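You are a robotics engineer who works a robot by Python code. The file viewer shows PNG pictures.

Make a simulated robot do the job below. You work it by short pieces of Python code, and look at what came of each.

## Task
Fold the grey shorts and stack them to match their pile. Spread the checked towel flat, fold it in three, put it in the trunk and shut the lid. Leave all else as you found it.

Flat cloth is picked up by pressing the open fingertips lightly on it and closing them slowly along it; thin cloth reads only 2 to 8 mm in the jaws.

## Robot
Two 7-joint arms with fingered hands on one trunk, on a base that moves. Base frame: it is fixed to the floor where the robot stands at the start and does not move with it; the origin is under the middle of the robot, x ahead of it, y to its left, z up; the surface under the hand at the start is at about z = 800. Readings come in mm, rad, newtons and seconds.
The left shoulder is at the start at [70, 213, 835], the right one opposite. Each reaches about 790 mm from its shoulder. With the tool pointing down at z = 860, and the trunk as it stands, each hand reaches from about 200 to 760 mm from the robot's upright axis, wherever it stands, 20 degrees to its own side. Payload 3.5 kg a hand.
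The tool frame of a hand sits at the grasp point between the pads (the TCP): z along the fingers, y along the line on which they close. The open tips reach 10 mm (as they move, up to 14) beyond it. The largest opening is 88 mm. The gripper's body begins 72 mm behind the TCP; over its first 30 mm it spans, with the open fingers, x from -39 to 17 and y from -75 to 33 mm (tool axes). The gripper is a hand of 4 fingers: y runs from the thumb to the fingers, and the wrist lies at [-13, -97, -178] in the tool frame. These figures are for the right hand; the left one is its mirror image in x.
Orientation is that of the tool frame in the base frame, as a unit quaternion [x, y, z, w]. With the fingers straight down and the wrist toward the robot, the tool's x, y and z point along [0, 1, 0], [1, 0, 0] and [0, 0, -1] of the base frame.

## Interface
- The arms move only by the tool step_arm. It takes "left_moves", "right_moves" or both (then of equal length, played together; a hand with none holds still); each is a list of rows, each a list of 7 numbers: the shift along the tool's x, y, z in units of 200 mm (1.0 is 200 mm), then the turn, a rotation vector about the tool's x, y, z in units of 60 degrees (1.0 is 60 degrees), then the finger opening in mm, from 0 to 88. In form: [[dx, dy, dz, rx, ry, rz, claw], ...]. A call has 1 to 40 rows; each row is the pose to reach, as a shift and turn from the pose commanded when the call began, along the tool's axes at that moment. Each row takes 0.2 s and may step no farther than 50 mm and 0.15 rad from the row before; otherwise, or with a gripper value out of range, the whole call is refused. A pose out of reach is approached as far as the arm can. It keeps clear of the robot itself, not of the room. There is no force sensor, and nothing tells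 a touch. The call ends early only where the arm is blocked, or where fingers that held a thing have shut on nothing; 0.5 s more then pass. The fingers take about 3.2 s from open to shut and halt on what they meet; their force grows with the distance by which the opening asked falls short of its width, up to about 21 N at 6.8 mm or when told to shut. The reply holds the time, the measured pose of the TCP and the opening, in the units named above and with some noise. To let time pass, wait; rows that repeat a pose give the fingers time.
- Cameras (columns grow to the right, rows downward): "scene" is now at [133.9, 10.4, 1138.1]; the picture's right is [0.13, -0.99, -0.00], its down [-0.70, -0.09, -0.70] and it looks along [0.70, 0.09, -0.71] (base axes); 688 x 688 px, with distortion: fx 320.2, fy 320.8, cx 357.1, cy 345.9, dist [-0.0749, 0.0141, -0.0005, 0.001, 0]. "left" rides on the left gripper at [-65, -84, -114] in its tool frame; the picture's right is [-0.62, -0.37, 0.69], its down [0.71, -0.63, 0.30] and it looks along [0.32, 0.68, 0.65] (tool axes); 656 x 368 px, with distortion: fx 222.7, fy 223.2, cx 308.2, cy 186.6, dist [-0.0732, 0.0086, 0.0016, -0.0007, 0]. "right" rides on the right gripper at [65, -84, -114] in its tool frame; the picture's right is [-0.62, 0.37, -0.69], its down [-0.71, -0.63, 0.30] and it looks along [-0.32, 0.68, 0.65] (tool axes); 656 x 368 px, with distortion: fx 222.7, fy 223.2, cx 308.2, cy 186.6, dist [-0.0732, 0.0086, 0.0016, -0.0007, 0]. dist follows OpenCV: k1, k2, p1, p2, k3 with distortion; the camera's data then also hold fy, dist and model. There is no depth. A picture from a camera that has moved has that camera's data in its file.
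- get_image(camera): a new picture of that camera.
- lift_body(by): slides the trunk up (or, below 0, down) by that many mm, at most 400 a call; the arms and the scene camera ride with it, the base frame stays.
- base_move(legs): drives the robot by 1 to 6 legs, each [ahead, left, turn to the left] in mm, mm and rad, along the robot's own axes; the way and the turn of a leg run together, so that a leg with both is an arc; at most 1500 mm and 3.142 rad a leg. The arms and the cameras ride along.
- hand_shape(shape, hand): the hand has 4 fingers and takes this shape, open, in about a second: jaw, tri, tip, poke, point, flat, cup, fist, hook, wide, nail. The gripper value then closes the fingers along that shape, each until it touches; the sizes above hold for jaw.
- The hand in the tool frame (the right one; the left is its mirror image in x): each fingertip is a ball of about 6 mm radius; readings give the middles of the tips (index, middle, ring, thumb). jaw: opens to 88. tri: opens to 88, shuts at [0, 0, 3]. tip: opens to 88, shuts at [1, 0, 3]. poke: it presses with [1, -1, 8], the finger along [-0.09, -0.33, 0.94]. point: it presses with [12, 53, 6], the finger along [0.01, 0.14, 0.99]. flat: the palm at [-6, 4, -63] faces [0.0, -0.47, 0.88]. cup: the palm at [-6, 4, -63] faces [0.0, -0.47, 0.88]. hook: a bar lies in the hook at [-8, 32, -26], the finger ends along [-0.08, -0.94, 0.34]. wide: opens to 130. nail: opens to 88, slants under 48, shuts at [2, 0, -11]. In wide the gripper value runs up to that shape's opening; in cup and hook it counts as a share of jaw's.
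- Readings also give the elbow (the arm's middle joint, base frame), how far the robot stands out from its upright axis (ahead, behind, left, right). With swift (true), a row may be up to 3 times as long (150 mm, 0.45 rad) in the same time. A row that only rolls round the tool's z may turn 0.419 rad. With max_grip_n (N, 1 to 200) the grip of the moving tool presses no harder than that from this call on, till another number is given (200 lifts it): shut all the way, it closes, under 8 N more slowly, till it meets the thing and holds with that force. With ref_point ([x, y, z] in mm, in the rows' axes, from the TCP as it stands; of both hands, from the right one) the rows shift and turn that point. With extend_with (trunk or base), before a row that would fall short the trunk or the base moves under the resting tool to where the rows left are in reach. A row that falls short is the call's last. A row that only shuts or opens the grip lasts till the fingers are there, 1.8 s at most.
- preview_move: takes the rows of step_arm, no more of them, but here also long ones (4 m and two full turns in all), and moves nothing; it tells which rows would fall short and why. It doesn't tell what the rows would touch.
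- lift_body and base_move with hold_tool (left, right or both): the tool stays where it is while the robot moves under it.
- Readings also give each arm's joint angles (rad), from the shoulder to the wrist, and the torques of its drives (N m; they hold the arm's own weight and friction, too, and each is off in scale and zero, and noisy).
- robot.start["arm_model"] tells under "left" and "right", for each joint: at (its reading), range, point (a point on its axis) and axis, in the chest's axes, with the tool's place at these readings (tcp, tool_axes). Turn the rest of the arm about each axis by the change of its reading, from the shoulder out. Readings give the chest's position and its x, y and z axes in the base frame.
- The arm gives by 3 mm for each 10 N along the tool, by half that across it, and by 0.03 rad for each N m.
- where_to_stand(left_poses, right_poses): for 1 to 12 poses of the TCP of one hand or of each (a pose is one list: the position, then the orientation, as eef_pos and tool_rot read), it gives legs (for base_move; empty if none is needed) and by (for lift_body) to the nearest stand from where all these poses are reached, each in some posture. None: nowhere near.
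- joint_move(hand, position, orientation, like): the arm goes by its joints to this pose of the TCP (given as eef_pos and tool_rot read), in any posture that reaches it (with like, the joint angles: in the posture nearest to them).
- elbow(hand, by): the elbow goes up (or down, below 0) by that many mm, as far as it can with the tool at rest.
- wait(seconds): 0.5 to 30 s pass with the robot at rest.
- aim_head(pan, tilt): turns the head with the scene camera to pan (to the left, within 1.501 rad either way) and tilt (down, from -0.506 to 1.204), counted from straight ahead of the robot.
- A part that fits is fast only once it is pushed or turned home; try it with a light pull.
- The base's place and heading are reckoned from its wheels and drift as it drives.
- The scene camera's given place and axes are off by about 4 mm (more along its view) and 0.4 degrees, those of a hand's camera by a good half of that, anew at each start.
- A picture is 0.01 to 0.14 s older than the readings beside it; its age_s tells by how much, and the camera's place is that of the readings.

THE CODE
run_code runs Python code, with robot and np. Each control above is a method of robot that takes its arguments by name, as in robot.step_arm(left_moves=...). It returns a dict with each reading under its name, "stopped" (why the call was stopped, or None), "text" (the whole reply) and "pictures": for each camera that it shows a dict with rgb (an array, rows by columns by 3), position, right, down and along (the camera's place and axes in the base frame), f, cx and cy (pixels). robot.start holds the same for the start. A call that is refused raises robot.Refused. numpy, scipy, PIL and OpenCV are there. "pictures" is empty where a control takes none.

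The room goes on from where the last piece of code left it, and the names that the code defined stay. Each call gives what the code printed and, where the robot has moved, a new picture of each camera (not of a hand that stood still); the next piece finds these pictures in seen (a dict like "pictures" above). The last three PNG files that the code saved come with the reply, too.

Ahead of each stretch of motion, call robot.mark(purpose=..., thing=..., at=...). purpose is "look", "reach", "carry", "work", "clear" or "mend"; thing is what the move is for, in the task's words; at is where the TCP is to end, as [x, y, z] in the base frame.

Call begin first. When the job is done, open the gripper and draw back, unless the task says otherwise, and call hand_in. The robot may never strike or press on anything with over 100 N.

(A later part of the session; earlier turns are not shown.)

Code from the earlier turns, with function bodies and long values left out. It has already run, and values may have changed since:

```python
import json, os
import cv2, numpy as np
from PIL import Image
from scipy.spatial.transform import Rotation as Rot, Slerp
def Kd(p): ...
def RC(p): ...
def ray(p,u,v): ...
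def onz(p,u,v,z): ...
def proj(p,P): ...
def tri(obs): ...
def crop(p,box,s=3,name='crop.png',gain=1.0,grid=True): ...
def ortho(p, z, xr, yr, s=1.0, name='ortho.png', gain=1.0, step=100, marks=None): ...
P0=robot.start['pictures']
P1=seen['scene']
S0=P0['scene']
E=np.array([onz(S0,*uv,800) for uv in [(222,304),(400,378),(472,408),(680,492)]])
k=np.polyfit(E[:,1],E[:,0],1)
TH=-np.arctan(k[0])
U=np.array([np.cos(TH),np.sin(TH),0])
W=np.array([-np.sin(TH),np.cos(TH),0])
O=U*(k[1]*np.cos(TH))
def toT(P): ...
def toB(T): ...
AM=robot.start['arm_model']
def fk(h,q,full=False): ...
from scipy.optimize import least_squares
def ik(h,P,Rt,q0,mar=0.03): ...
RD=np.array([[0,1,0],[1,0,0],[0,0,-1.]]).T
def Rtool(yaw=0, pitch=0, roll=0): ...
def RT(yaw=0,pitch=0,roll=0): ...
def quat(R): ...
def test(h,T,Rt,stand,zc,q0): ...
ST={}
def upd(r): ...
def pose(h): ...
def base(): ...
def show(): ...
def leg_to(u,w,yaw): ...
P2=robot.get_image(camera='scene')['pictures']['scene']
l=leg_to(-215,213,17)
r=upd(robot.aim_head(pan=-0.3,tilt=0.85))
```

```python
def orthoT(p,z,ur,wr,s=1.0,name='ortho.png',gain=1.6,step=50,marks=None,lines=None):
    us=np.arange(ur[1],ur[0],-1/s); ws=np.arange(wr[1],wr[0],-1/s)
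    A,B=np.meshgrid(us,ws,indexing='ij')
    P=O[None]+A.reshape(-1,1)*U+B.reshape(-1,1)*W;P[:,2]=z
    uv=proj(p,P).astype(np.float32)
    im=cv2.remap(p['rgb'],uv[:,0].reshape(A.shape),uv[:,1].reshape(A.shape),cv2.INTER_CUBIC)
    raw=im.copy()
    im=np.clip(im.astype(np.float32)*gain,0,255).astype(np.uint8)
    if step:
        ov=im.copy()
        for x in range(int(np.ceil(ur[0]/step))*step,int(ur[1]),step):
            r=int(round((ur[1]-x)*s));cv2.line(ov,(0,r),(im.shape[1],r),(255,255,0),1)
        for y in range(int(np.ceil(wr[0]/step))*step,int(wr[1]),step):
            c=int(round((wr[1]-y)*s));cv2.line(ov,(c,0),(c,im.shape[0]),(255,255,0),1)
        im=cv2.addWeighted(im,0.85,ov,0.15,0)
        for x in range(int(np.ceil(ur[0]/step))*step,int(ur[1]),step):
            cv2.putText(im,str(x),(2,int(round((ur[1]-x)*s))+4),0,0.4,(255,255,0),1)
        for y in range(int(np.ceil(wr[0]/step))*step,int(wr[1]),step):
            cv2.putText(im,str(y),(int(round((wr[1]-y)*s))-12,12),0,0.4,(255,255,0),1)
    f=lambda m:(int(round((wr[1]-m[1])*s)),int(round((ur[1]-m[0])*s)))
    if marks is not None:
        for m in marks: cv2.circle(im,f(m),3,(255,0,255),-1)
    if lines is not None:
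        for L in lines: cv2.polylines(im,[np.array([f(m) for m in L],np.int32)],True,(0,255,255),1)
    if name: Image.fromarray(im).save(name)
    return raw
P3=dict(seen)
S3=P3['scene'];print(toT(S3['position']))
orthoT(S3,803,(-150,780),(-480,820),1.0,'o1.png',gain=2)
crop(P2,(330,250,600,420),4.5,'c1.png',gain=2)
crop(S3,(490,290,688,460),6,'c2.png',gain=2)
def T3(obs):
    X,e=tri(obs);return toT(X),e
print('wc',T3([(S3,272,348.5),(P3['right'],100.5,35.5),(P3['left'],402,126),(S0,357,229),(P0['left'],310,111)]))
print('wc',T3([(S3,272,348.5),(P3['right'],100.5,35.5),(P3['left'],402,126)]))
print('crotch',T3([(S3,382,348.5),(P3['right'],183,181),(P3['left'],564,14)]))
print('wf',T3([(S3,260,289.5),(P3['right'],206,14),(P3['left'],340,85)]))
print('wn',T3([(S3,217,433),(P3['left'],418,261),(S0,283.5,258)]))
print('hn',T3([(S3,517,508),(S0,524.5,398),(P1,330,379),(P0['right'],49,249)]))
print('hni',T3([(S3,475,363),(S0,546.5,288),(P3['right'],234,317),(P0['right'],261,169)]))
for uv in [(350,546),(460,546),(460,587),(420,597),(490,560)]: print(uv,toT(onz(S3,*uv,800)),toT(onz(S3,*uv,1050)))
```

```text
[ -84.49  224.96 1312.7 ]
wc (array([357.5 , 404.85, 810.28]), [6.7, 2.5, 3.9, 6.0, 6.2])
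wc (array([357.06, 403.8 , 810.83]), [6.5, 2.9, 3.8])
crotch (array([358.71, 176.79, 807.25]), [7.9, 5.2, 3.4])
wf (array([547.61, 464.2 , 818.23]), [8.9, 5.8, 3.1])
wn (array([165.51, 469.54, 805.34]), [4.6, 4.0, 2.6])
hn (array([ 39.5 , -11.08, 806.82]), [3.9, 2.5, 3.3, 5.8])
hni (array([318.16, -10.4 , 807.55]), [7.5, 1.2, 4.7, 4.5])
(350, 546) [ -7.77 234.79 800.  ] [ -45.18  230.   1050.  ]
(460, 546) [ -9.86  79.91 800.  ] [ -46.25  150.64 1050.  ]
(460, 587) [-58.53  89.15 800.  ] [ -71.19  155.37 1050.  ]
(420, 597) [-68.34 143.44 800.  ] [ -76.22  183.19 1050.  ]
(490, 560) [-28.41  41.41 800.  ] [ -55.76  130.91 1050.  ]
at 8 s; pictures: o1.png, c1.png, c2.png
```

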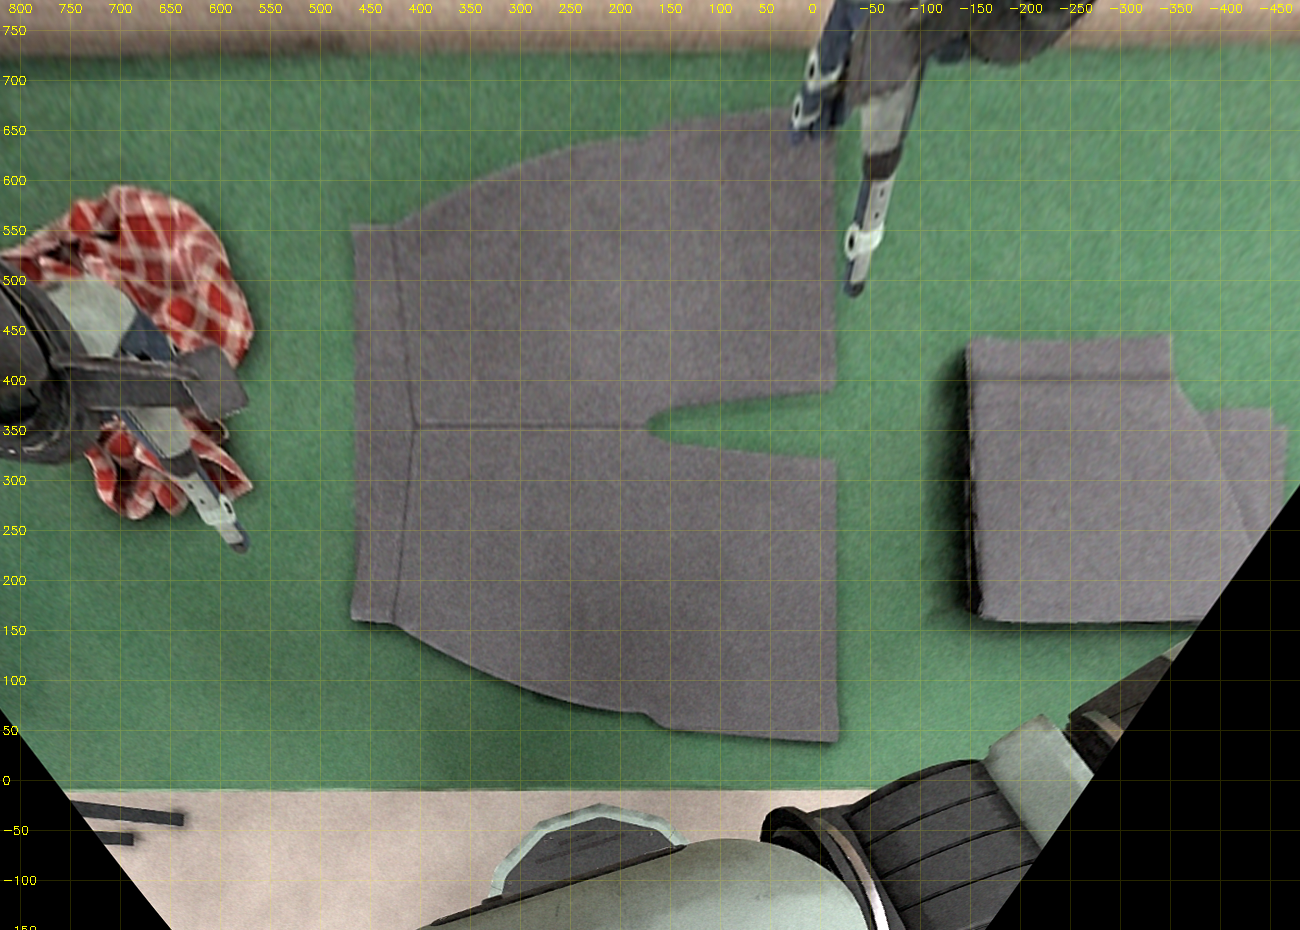

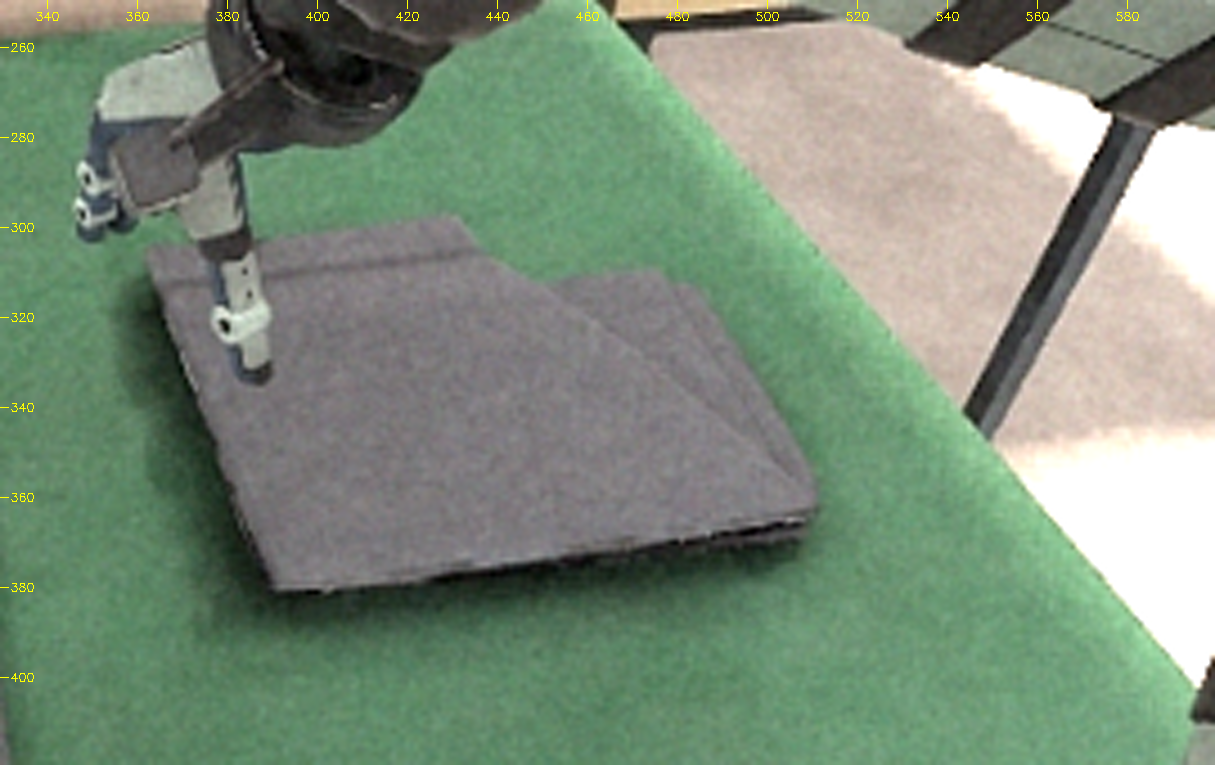

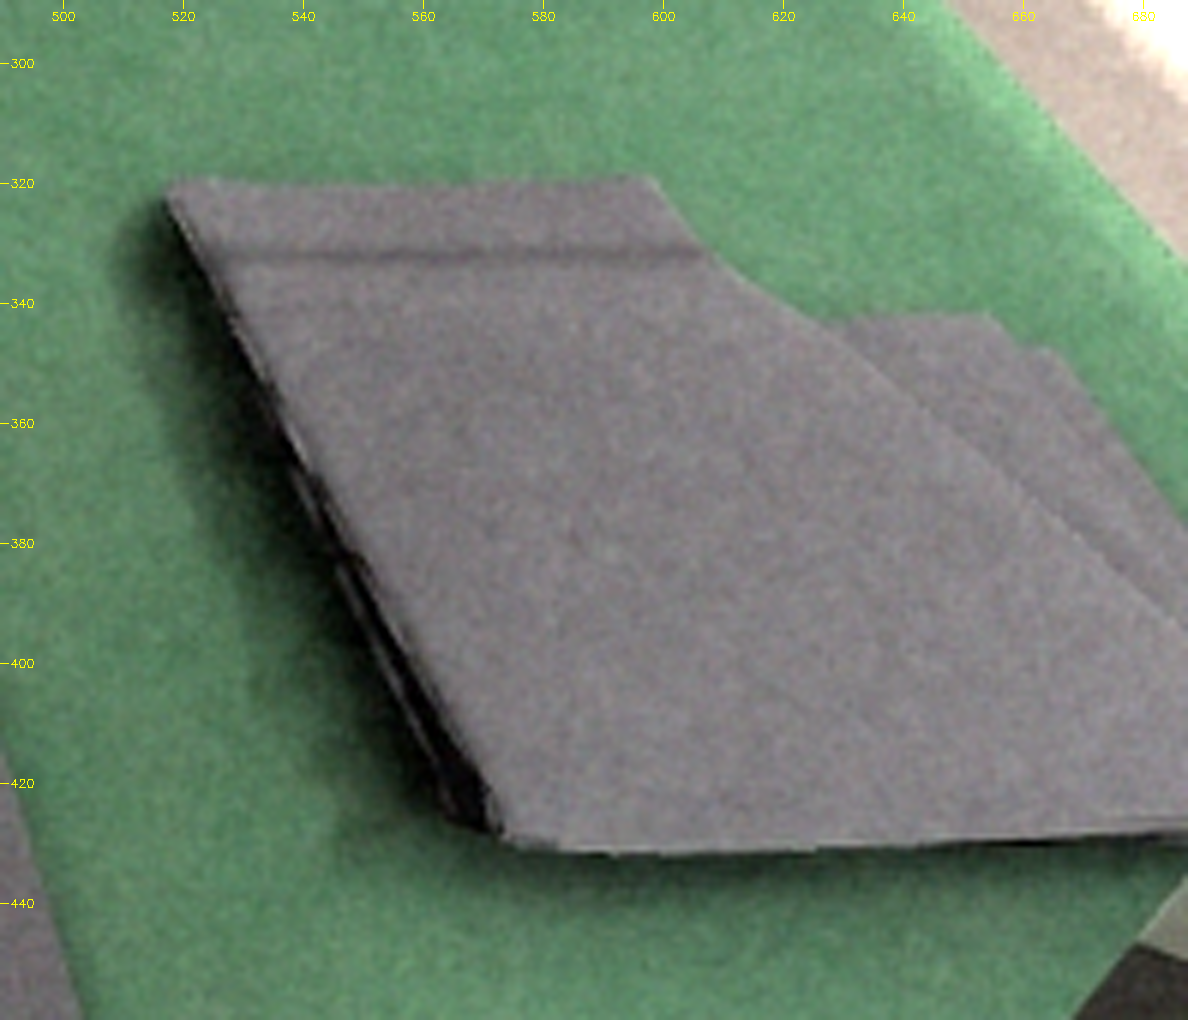

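```python
def tips(h,st=None):
    st=st or ST
    P=np.array(st[h+'_eef_pos']);R=Rot.from_quat(st[h+'_tool_rot']).as_matrix()
    return P+np.array(st[h+'_fingertips'])@R.T
def overlay(p,pts,box,s,gain=2.0):
    x0,y0,x1,y1=box
    c=np.clip(p['rgb'][y0:y1,x0:x1].astype(np.float32)*gain,0,255).astype(np.uint8)
    c=np.ascontiguousarray(cv2.resize(c,None,fx=s,fy=s,interpolation=cv2.INTER_CUBIC))
    for q in proj(p,pts):
        cv2.drawMarker(c,(int((q[0]-x0+.5)*s),int((q[1]-y0+.5)*s)),(255,0,255),cv2.MARKER_CROSS,8,1)
    return c
ST3=dict(ST)
a=overlay(S3,tips('right'),(415,235,495,315),6);b=overlay(S3,tips('left'),(130,330,210,410),6)
c=overlay(S0,tips('left',robot.start),(240,185,320,265),6);d=overlay(P1,tips('right',robot.start),(330,150,410,230),6)
Image.fromarray(np.vstack([np.hstack([a,b]),np.hstack([c,d])])).save('c1.png')
a=overlay(P3['right'],tips('right'),(230,150,390,330),4);b=overlay(P3['left'],tips('left'),(230,150,390,330),4)
Image.fromarray(np.hstack([a,b])).save('c2.png')
print(proj(S3,tips('right')),proj(S3,tips('left')),proj(S0,tips('left',robot.start)),proj(P1,tips('right',robot.start)))
```

```text
[[427.61 264.77]
 [434.12 263.94]
 [441.77 260.97]
 [459.33 300.93]] [[179.37 331.1 ]
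 [169.48 333.17]
 [158.37 333.78]
 [170.61 388.13]] [[301.7  204.5 ]
 [290.37 204.07]
 [278.54 200.89]
 [269.21 244.54]] [[345.31 190.43]
 [353.   189.78]
 [361.36 185.62]
 [390.29 211.73]]
at 8 s; pictures: c1.png, c2.png
```

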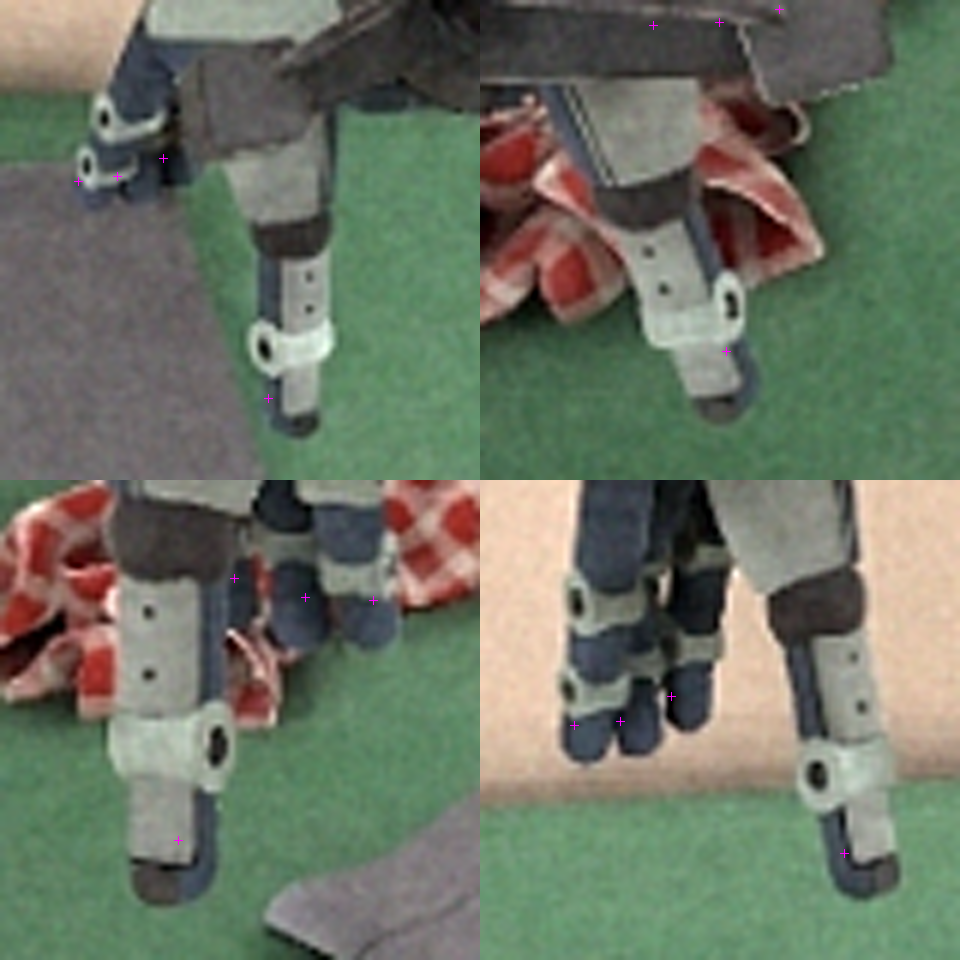

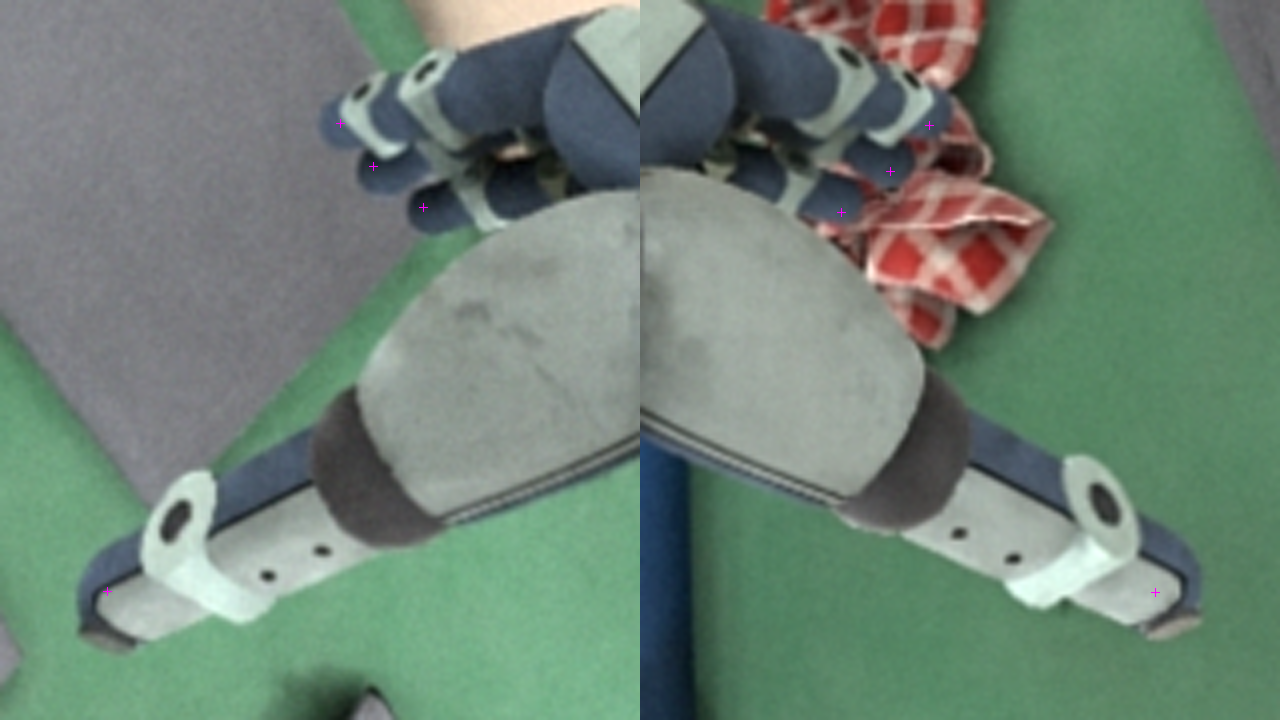

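```python
from scipy.interpolate import PchipInterpolator
CMD={}
def sync(hs=('left','right')):
    for h in hs:
        P,R=pose(h);CMD[h]=[P,R,CMD[h][2] if h in CMD else 88.]
sync()
def rows_of(h,traj):
    P0_,R0,_=CMD[h];out=[]
    for P,R,o in traj:
        out.append((R0.T@(P-P0_)/200).tolist()+(Rot.from_matrix(R0.T@R).as_rotvec()/np.radians(60)).tolist()+[float(o)])
    return out
def plan(wps,v=40,wmax=0.12,n=None,ease=True):
    # wps: hand -> list of (T position or None, R or None, opening or None); equal counts
    K={};
    for h,l in wps.items():
        Ps=[CMD[h][0]];Rs=[CMD[h][1]];Os=[CMD[h][2]]
        for T,R,o in l:
            Ps.append(Ps[-1] if T is None else toB(T));Rs.append(Rs[-1] if R is None else R);Os.append(Os[-1] if o is None else o)
        K[h]=(np.array(Ps),Rot.from_matrix(np.array(Rs)),np.array(Os,float))
    m=len(next(iter(wps.values())));d=np.zeros(m)+1e-3
    for h,(Ps,Rs,Os) in K.items():
        d=np.maximum(d,np.linalg.norm(np.diff(Ps,axis=0),axis=1)/v)
        d=np.maximum(d,(Rs[1:]*Rs[:-1].inv()).magnitude()/wmax)
        d=np.maximum(d,np.abs(np.diff(Os))/5.5)
    s=np.r_[0,np.cumsum(d)];N=n or max(1,int(np.ceil(s[-1]*(1.12 if ease else 1))))
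    while True:
        x=np.arange(1,N+1)/N
        if ease and N>=4:
            wv=np.ones(N);wv[0]=wv[-1]=0.45
            if N>=8: wv[1]=wv[-2]=0.8
            x=np.cumsum(wv)/wv.sum()
        x=np.clip(x*s[-1],0,s[-1]);out={};ok=True
        for h,(Ps,Rs,Os) in K.items():
            P=PchipInterpolator(s,Ps)(x) if m>1 else Ps[0]+np.outer(x/s[-1],Ps[1]-Ps[0])
            R=Slerp(s,Rs)(x);o=np.interp(x,s,Os)
            if np.linalg.norm(np.diff(np.vstack([Ps[:1],P]),axis=0),axis=1).max()>49: ok=False
            RR=Rot.concatenate([Rs[:1],R])
            if (RR[1:]*RR[:-1].inv()).magnitude().max()>0.146: ok=False
            out[h]=[(P[i],R[i].as_matrix(),o[i]) for i in range(N)]
        if ok: return out
        N+=1
LAST={}
def play(tr,quiet=False,**kw):
    N=len(next(iter(tr.values())))
    for i in range(0,N,40):
        a={h+'_moves':rows_of(h,t[i:i+40]) for h,t in tr.items()}
        r=upd(robot.step_arm(**a,**kw));LAST.update(r['pictures'])
        for h,t in tr.items(): CMD[h]=list(t[i:i+40][-1])
        bad=r['stopped']
        for h in tr:
            P,R=pose(h);e=toT(P)-toT(CMD[h][0])
            if not quiet: print(h,'T',toT(P),'err',e,'rot',round(Rot.from_matrix(R@CMD[h][1].T).magnitude(),3),'open',ST[h+'_opening'],'elb z',ST[h+'_elbow'][2])
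            if np.linalg.norm(e)>15: bad=bad or 'far'
        if bad: print(r['text']);return r
    return r
def go(left=None,right=None,v=40,n=None,ease=True,wmax=0.12,quiet=False,**kw):
    w={}
    if left is not None:w['left']=left
    if right is not None:w['right']=right
    return play(plan(w,v,wmax,n,ease),quiet,**kw)
def prev(left=None,right=None,v=40):
    w={}
    if left is not None:w['left']=left
    if right is not None:w['right']=right
    tr=plan(w,v);N=len(next(iter(tr.values())));idx=np.unique(np.linspace(0,N-1,min(N,40)).round().astype(int))
    r=robot.preview_move(**{h+'_moves':rows_of(h,[t[i] for i in idx]) for h,t in tr.items()});print(N,'rows:',r['text'])
def drive(legs,**kw):
    b0=base();r=upd(robot.base_move(legs=legs,**kw));sync();show();return r
robot.mark(purpose='reach',thing='grey shorts',at=toB([632,20,840]).tolist())
drive([leg_to(-177,213,17)])
L=[([515,435,842],RT(),52)];R_=[([632,20,842],RT(),52)]
prev(L,R_);prev([([515,435,810],RT(),52)],[([632,20,810],RT(),52)])
```

```text
t 9.8 base T [-176.42  211.7 ] yaw 17.2 chest z 1014.6
  left [212.5  468.19 995.9 ] open 87.6 elbow [ -96.54  590.93 1257.1 ] q [ 2.75  0.52  1.    2.13  1.09 -0.23 -0.04]
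  right [ 362.28   87.5  1002.5 ] open 87.6 elbow [ 104.03 -152.33 1193.1 ] q [ 2.76  0.91  0.87  1.96  1.2  -0.21 -0.59]
10 rows: every row is in reach
left fingertips at the last pose, as now bent (base frame): [[1044.0, 52.0, 840.0], [1050.0, 65.0, 839.0], [1055.0, 78.0, 842.0], [953.0, 93.0, 841.0]]
right fingertips at the last pose, as now bent (base frame): [[1005.0, -368.0, 841.0], [1000.0, -381.0, 840.0], [995.0, -394.0, 843.0], [911.0, -336.0, 842.0]]
10 rows: every row is in reach
left fingertips at the last pose, as now bent (base frame): [[1044.0, 52.0, 808.0], [1050.0, 65.0, 807.0], [1055.0, 78.0, 810.0], [953.0, 93.0, 809.0]]
right fingertips at the last pose, as now bent (base frame): [[1005.0, -368.0, 809.0], [1000.0, -381.0, 808.0], [995.0, -394.0, 811.0], [911.0, -336.0, 810.0]]
at 10 s; pictures: scene, right, left
```

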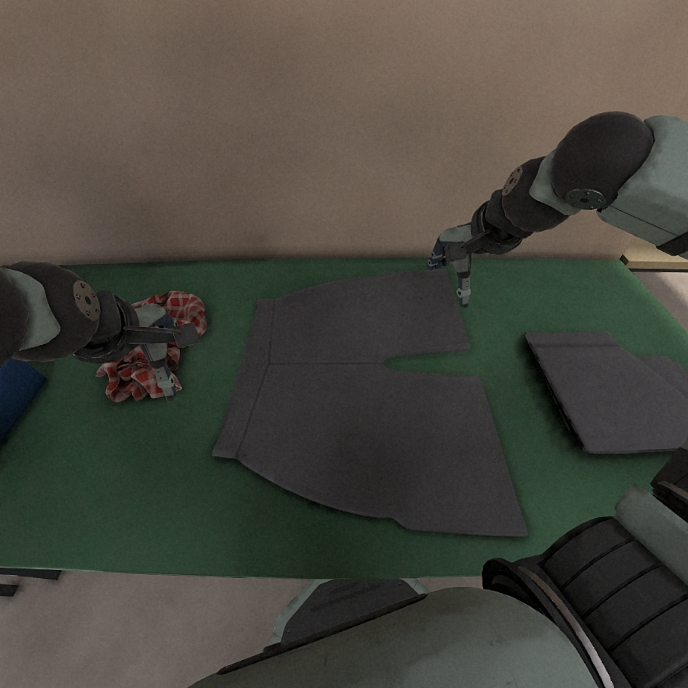

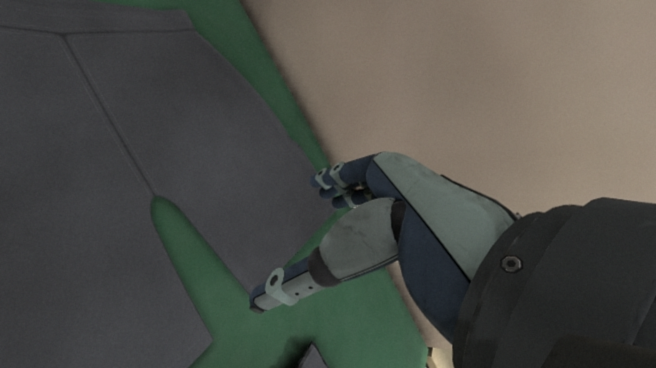

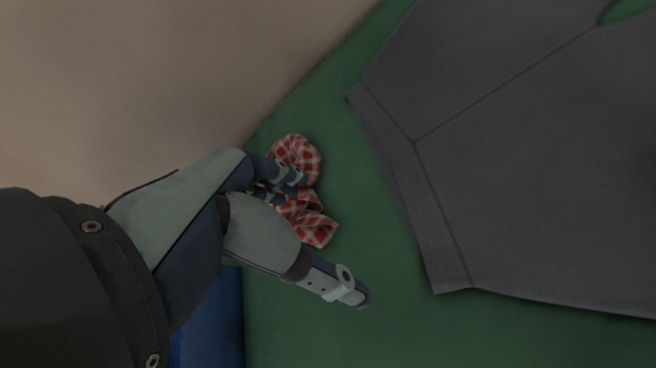

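```python
P4=dict(seen)
r=go(left=[([440,442,900],RT(),60),([515,435,842],RT(),52)],right=[([560,35,900],RT(),60),([632,20,842],RT(),52)],v=42)
show();print(ST['left_fingertips'],ST['right_fingertips'],ST['left_joint torques'],ST['right_joint torques'])
print(r['pictures'].keys())
def views(z=805,half=110,s=3,hs=('left','right'),name='c1.png'):
    ims=[]
    for h in hs:
        T=toT(ST[h+'_eef_pos']);row=[]
        for cam in (h,'scene'):
            p=robot.get_image(camera=cam)['pictures'][cam];LAST[cam]=p
            orthoT(p,z,(T[0]-half,T[0]+half),(T[1]-half,T[1]+half),s,'_t.png',gain=2,marks=[toT(x) for x in tips(h)])
            row.append(np.array(Image.open('_t.png'))[:int(2*half*s),:int(2*half*s)])
        ims.append(np.vstack(row))
    os.remove('_t.png')
    Image.fromarray(np.hstack(ims)).save(name)
views(z=808,half=100,s=2.5)
```

```text
left T [518.54 435.08 840.6 ] err [ 3.54  0.08 -1.4 ] rot 0.005 open 52.6 elb z 1022.7
right T [636.1  19.9 841.5] err [ 4.1 -0.1 -0.5] rot 0.003 open 52.9 elb z 1034.8
t 12.8 base T [-176.42  211.7 ] yaw 17.2 chest z 1013.9
  left [518.54 435.08 840.6 ] open 52.6 elbow [ 124.37  433.54 1022.7 ] q [ 1.7  -0.29  0.26  0.21  0.27 -0.81 -0.32]
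  right [636.1  19.9 841.5] open 52.9 elbow [ 248.1    31.11 1034.8 ] q [ 1.74  0.34  0.43  0.26  0.53 -0.7  -0.64]
[[-4.9, 32.6, 3.3], [8.2, 32.2, 2.7], [22.6, 32.8, -0.4], [0.5, -31.5, 3.0]] [[4.8, 32.2, 4.7], [-9.5, 32.9, 3.6], [-23.5, 32.7, 0.3], [-0.7, -32.9, 3.3]] [18.06, 1.12, -0.1, -5.61, -0.21, 0.61, -0.02] [18.03, -1.72, 0.94, -4.23, -0.55, 0.54, -0.04]
dict_keys([])
at 13 s; pictures: scene, right, left, c1.png
```

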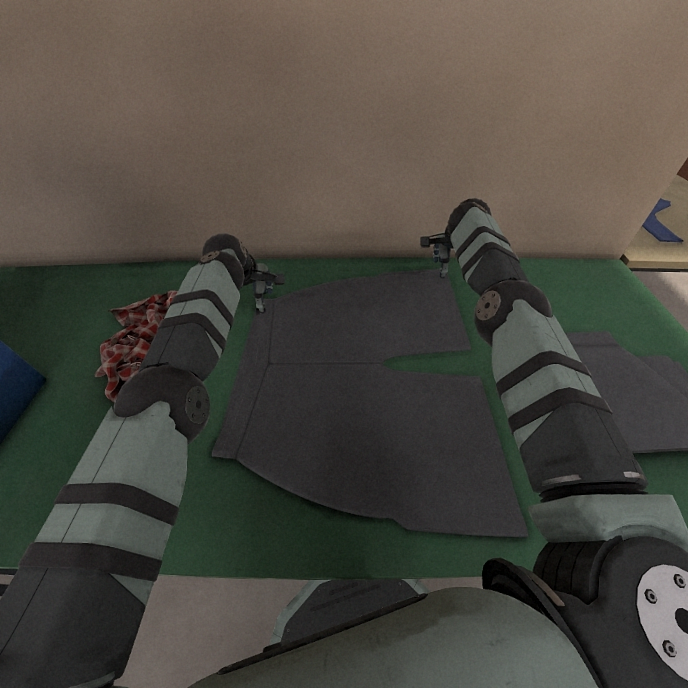

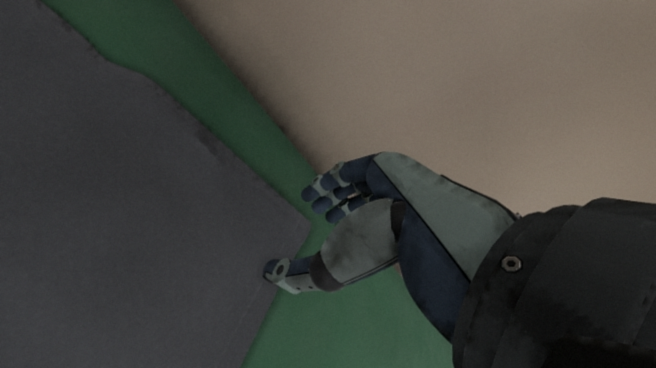

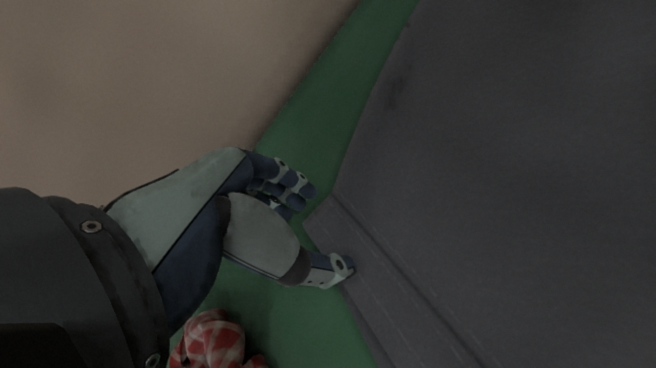

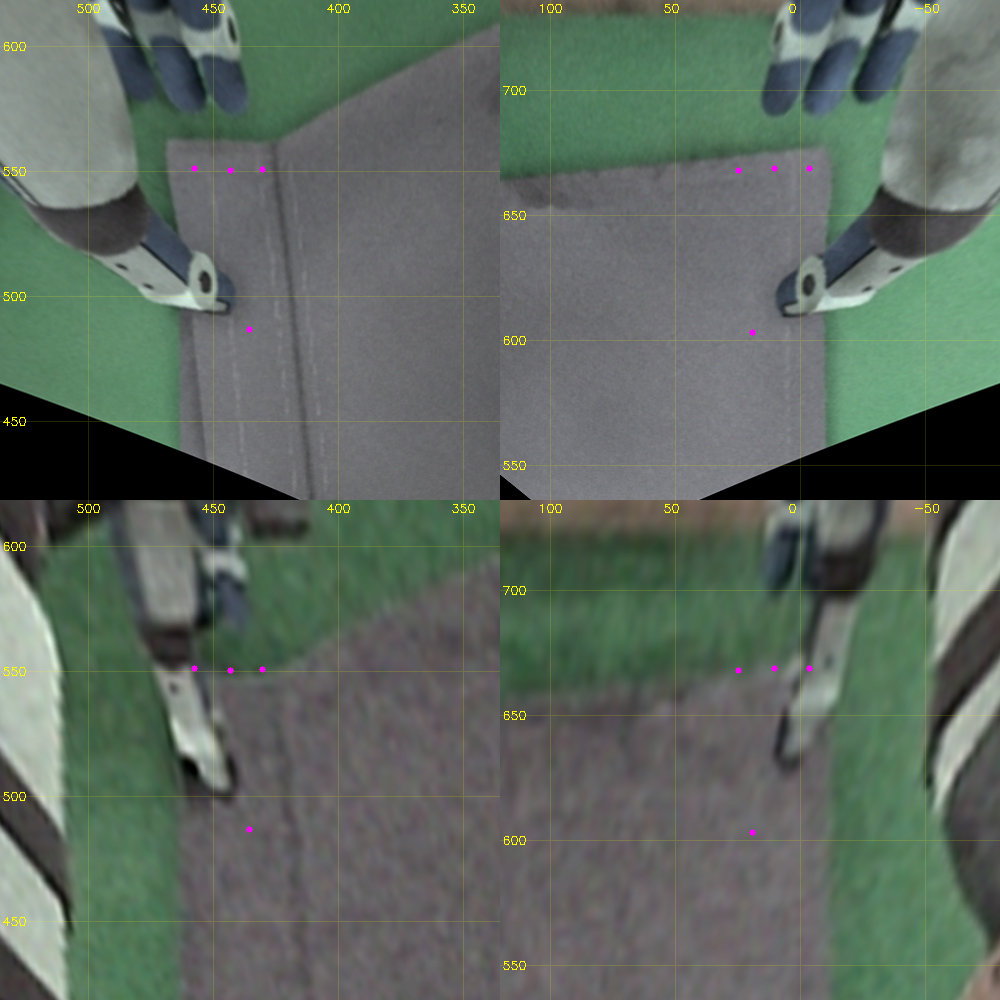

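```python
def Tc(h): return toT(CMD[h][0])
def fz(h):
    # static force at the TCP that would explain the joint torques (includes the arm's own weight; use differences)
    q=np.array(ST[h+'_joint angles']);P,R,pts,axs=fk(h,q,True)
    J=np.array([np.cross(a,P-p) for a,p in zip(axs,pts)])/1000
    return J[:,2],np.array(ST[h+'_joint torques'])
def rep(hs=('left','right')):
    for h in hs:
        Jz,tq=fz(h);P,R=pose(h)
        print(h,'cmd z',round(CMD[h][0][2],1),'z',P[2],'dz',round(P[2]-CMD[h][0][2],1),'tq',tq,'open',ST[h+'_opening'],'tipz',np.array(ST[h+'_fingertips'])[:,2])
robot.mark(purpose='reach',thing='grey shorts',at=toB([632,20,815]).tolist())
print(fz('left')[0],fz('right')[0])
for z in (830,824,820):
    go(left=[([513,434,z],None,None)],right=[([631,22,z],None,None)],v=6,quiet=True);rep()
views(z=812,half=100,s=2.5)
```

```text
[ 0.66  0.03  0.01 -0.38 -0.04  0.09  0.01] [ 0.65 -0.03  0.02 -0.34 -0.07  0.07  0.01]
left cmd z 830.0 z 829.5 dz -0.5 tq [16.97  0.17  0.17 -6.21 -0.29  0.49 -0.02] open 52.6 tipz [ 3.3  2.7 -0.4  3. ]
right cmd z 830.0 z 829.4 dz -0.6 tq [17.37 -1.07  0.9  -4.43 -0.53  0.41 -0.06] open 52.9 tipz [4.7 3.6 0.3 3.3]
left cmd z 824.0 z 823.5 dz -0.5 tq [17.49  1.32  0.05 -5.54 -0.28  0.49  0.01] open 52.6 tipz [ 3.3  2.7 -0.4  3. ]
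right cmd z 824.0 z 823.4 dz -0.6 tq [17.4  -1.14  0.88 -4.11 -0.59  0.4  -0.01] open 52.9 tipz [4.7 3.6 0.3 3.3]
left cmd z 820.0 z 819.5 dz -0.5 tq [17.39  0.77 -0.08 -6.41 -0.33  0.46  0.  ] open 52.6 tipz [ 3.3  2.7 -0.4  3. ]
right cmd z 820.0 z 819.9 dz -0.1 tq [16.21 -2.14  0.82 -4.15 -0.58  0.49 -0.03] open 52.9 tipz [4.7 3.6 0.3 3.3]
at 16 s; pictures: scene, right, left, c1.png
```

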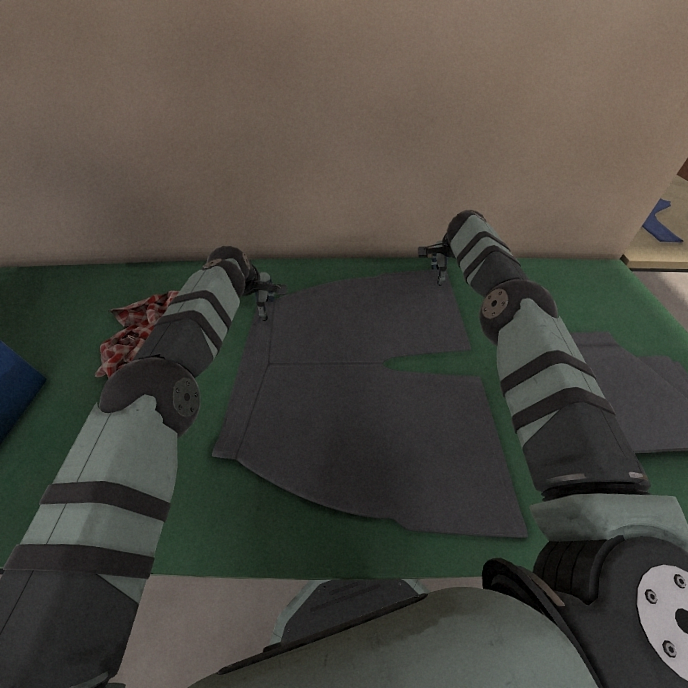

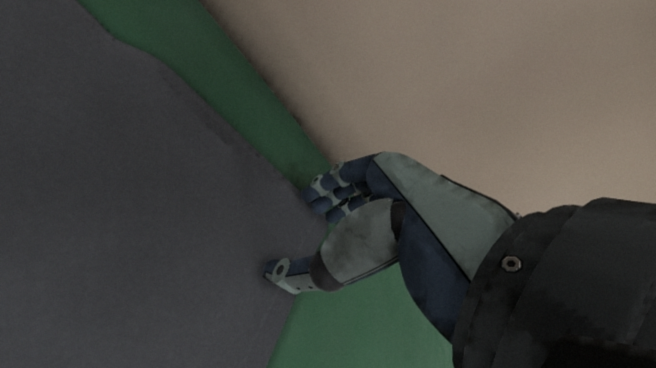

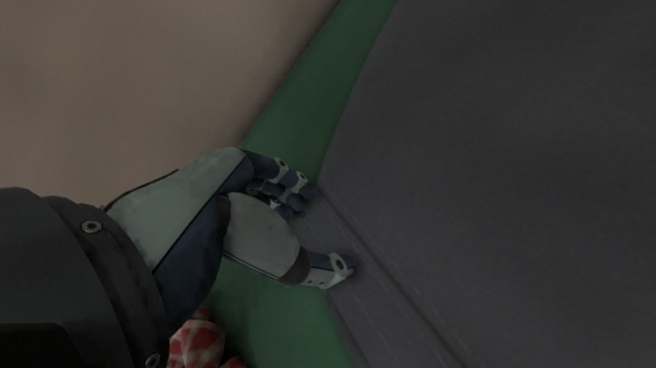

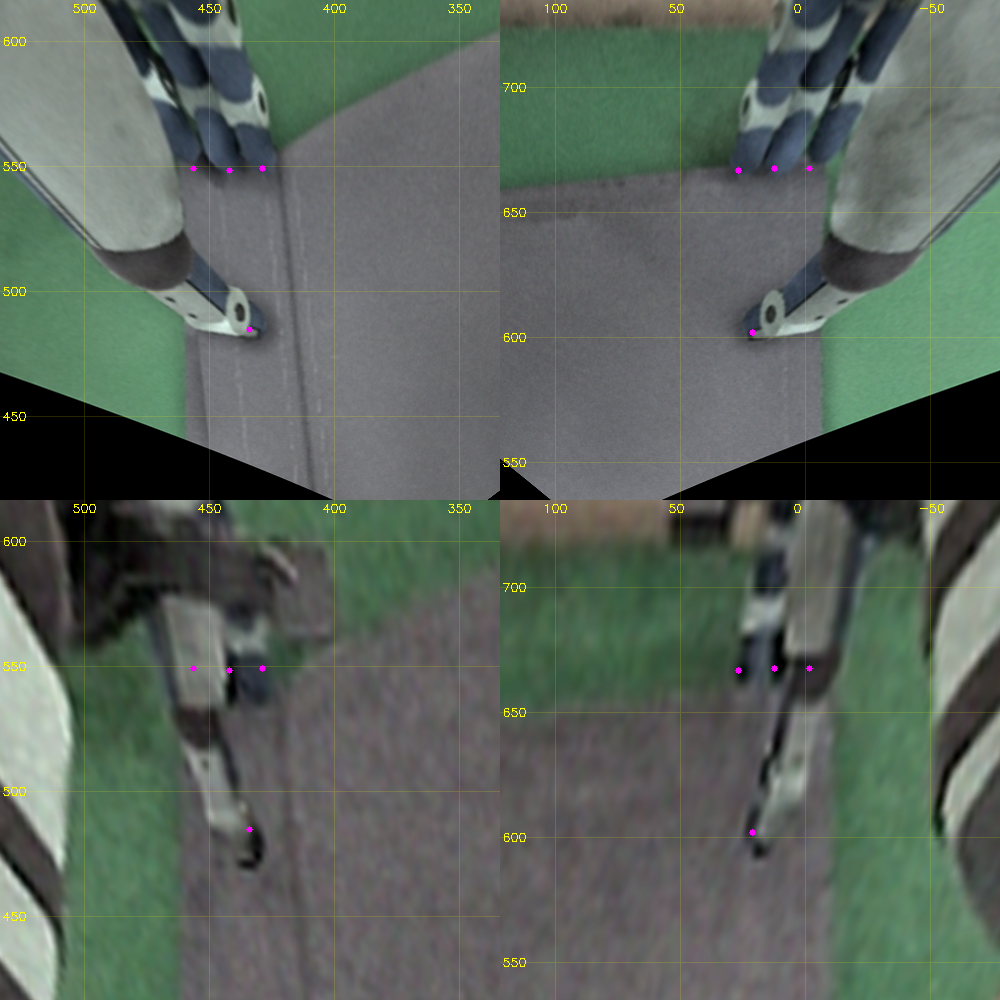

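```python
go(left=[([513,434,815.5],None,None)],right=[([629,22,817],None,None)],v=6,quiet=True);rep()
print(ST['left_fingertips'],ST['right_fingertips'])
```

```text
left cmd z 815.5 z 816.1 dz 0.6 tq [15.42  1.12 -0.27 -5.13 -0.12  0.29  0.01] open 52.6 tipz [ 3.3  2.7 -0.4  3. ]
right cmd z 817.0 z 816.6 dz -0.4 tq [16.5  -2.49  0.72 -4.47 -0.75  0.34  0.05] open 52.9 tipz [4.7 3.6 0.3 3.3]
[[-4.9, 32.6, 3.3], [8.2, 32.2, 2.7], [22.6, 32.8, -0.4], [0.5, -31.5, 3.0]] [[4.8, 32.2, 4.7], [-9.5, 32.9, 3.6], [-23.5, 32.7, 0.3], [-0.7, -32.9, 3.3]]
at 16 s; pictures: scene, right, left
```

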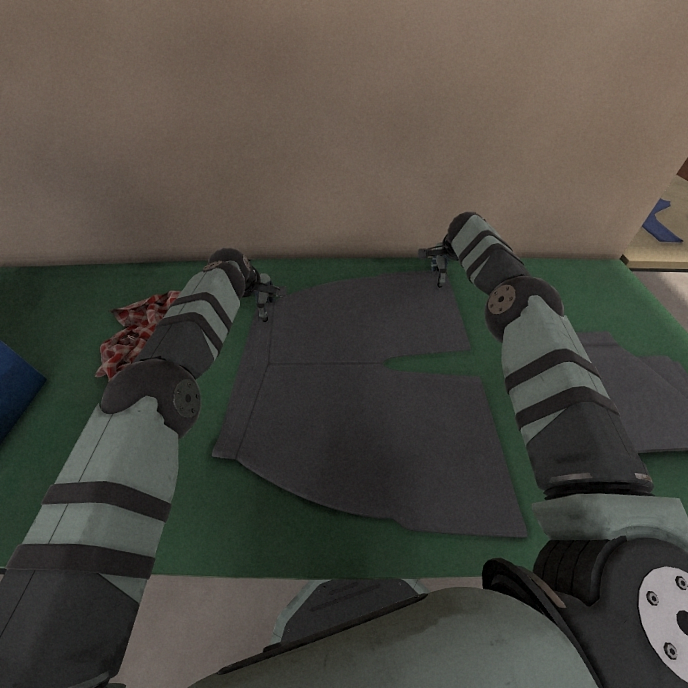

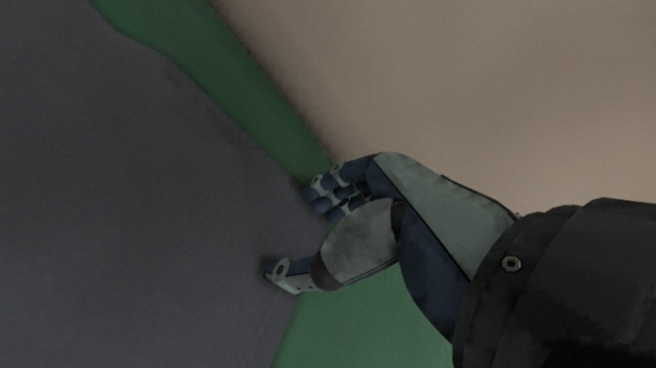

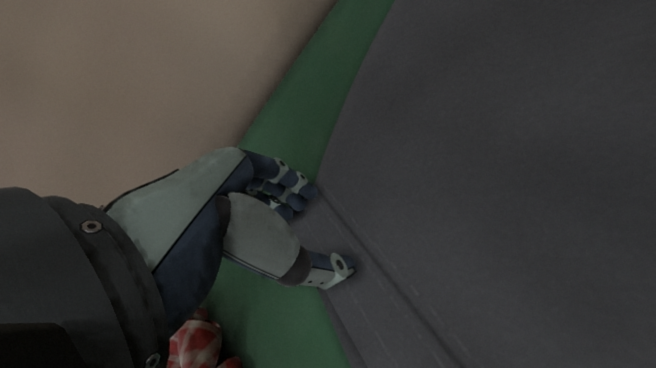

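```python
go(left=[([513,434,814],None,None)],right=[([629,22,814],None,None)],v=6,quiet=True);rep()
```

```text
left cmd z 814.0 z 816.0 dz 2.0 tq [14.64  0.5  -0.68 -4.61 -0.02  0.06  0.  ] open 51.0 tipz [ 3.3  2.7 -0.4  2. ]
right cmd z 814.0 z 813.9 dz -0.1 tq [16.38 -1.96  1.25 -3.96 -0.63  0.36 -0.01] open 52.9 tipz [4.7 3.6 0.3 3.3]
at 17 s; pictures: scene
```

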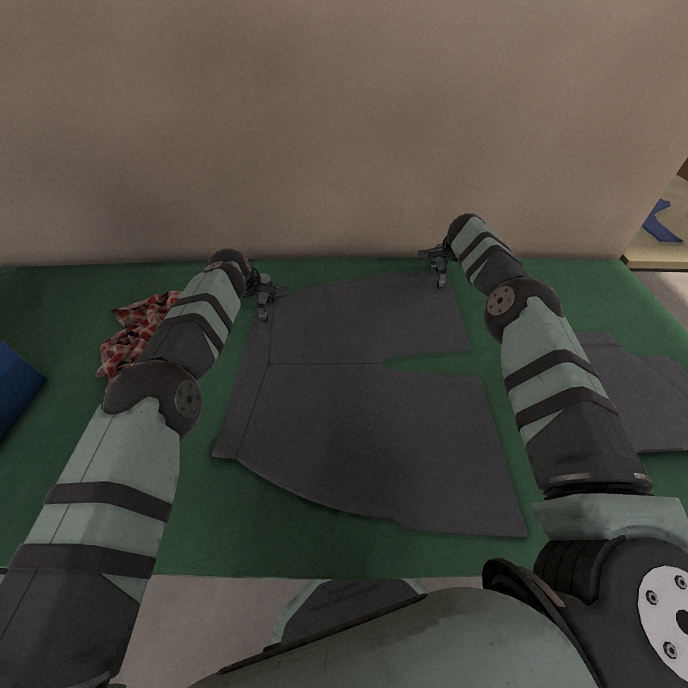

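```python
go(right=[([628,22,811],None,None)],v=6,quiet=True);rep()
```

```text
left cmd z 814.0 z 816.3 dz 2.3 tq [14.44  0.7  -0.27 -4.22 -0.1   0.04  0.  ] open 51.5 tipz [ 3.3  3.6 -0.4  2. ]
right cmd z 811.0 z 813.1 dz 2.1 tq [14.31 -2.5   1.17 -3.38 -0.41 -0.1  -0.03] open 52.9 tipz [4.7 3.6 0.3 3.3]
at 18 s; pictures: scene
```

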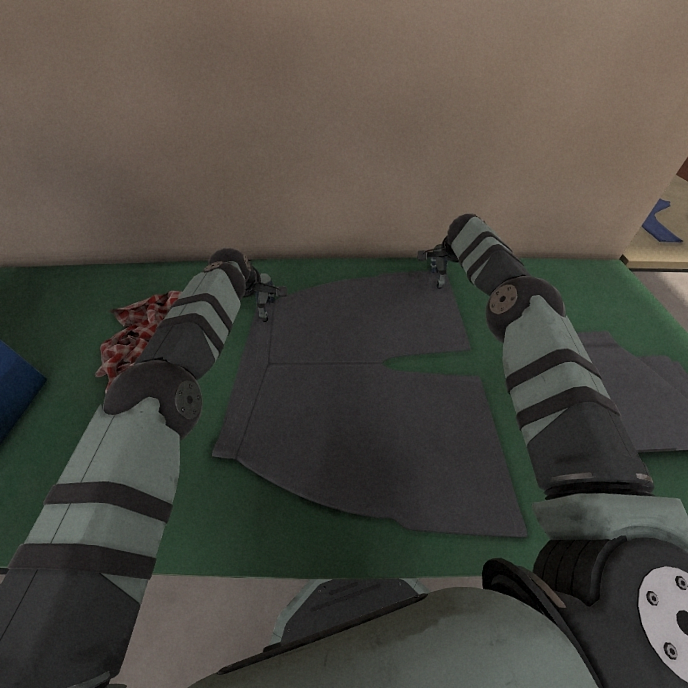

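```python
def grip(hs,o1,step=4.0,hold=2,dz=0,shift=None,**kw):
    n=int(np.ceil(max(abs(CMD[h][2]-(o1[h] if isinstance(o1,dict) else o1)) for h in hs)/step));tr={}
    for h in hs:
        P,R,o=CMD[h];oo=o1[h] if isinstance(o1,dict) else o1
        d=np.array([0,0,dz],float)
        if shift is not None and h in shift: d=d+U*shift[h][0]+W*shift[h][1]
        tr[h]=[(P+d*(i+1)/n,R,o+(oo-o)*(i+1)/n) for i in range(n)]
        tr[h]+=[tr[h][-1]]*hold
    return play(tr,**kw)
robot.mark(purpose='reach',thing='grey shorts',at=toB([630,22,812]).tolist())
r=grip(('left','right'),0,step=4,hold=2,dz=-0.5);rep()
print(ST['left_fingertips'],ST['right_fingertips'])
def hands(hs=('left','right'),name='c2.png',box=(200,110,420,330),s=3,gain=2.0):
    ims=[]
    for h in hs:
        p=robot.get_image(camera=h)['pictures'][h];LAST[h]=p
        x0,y0,x1,y1=box
        ims.append(cv2.resize(np.clip(p['rgb'][y0:y1,x0:x1].astype(np.float32)*gain,0,255).astype(np.uint8),None,fx=s,fy=s,interpolation=cv2.INTER_CUBIC))
    Image.fromarray(np.hstack(ims)).save(name)
hands()
```

```text
left T [515.61 432.96 815.4 ] err [ 2.61 -1.04  1.9 ] rot 0.004 open 7.8 elb z 1029.9
right T [630.77  21.99 812.8 ] err [ 2.77 -0.01  2.3 ] rot 0.002 open 7.3 elb z 1041.9
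left cmd z 813.5 z 815.4 dz 1.9 tq [14.54  1.99 -0.6  -4.67  0.17  0.2  -0.04] open 7.8 tipz [3.5 1.4 1.1 0.3]
right cmd z 810.5 z 812.8 dz 2.3 tq [14.   -1.62  0.6  -3.   -0.13  0.13 -0.06] open 7.3 tipz [ 2.8  2.  -0.4 -0.2]
[[-3.6, 10.0, 3.5], [9.2, 8.7, 1.4], [23.3, 5.2, 1.1], [-1.3, -3.3, 0.3]] [[5.6, 10.2, 2.8], [-8.7, 7.8, 2.0], [-23.4, 5.9, -0.4], [0.5, -1.3, -0.2]]
at 23 s; pictures: scene, right, left, c2.png
```

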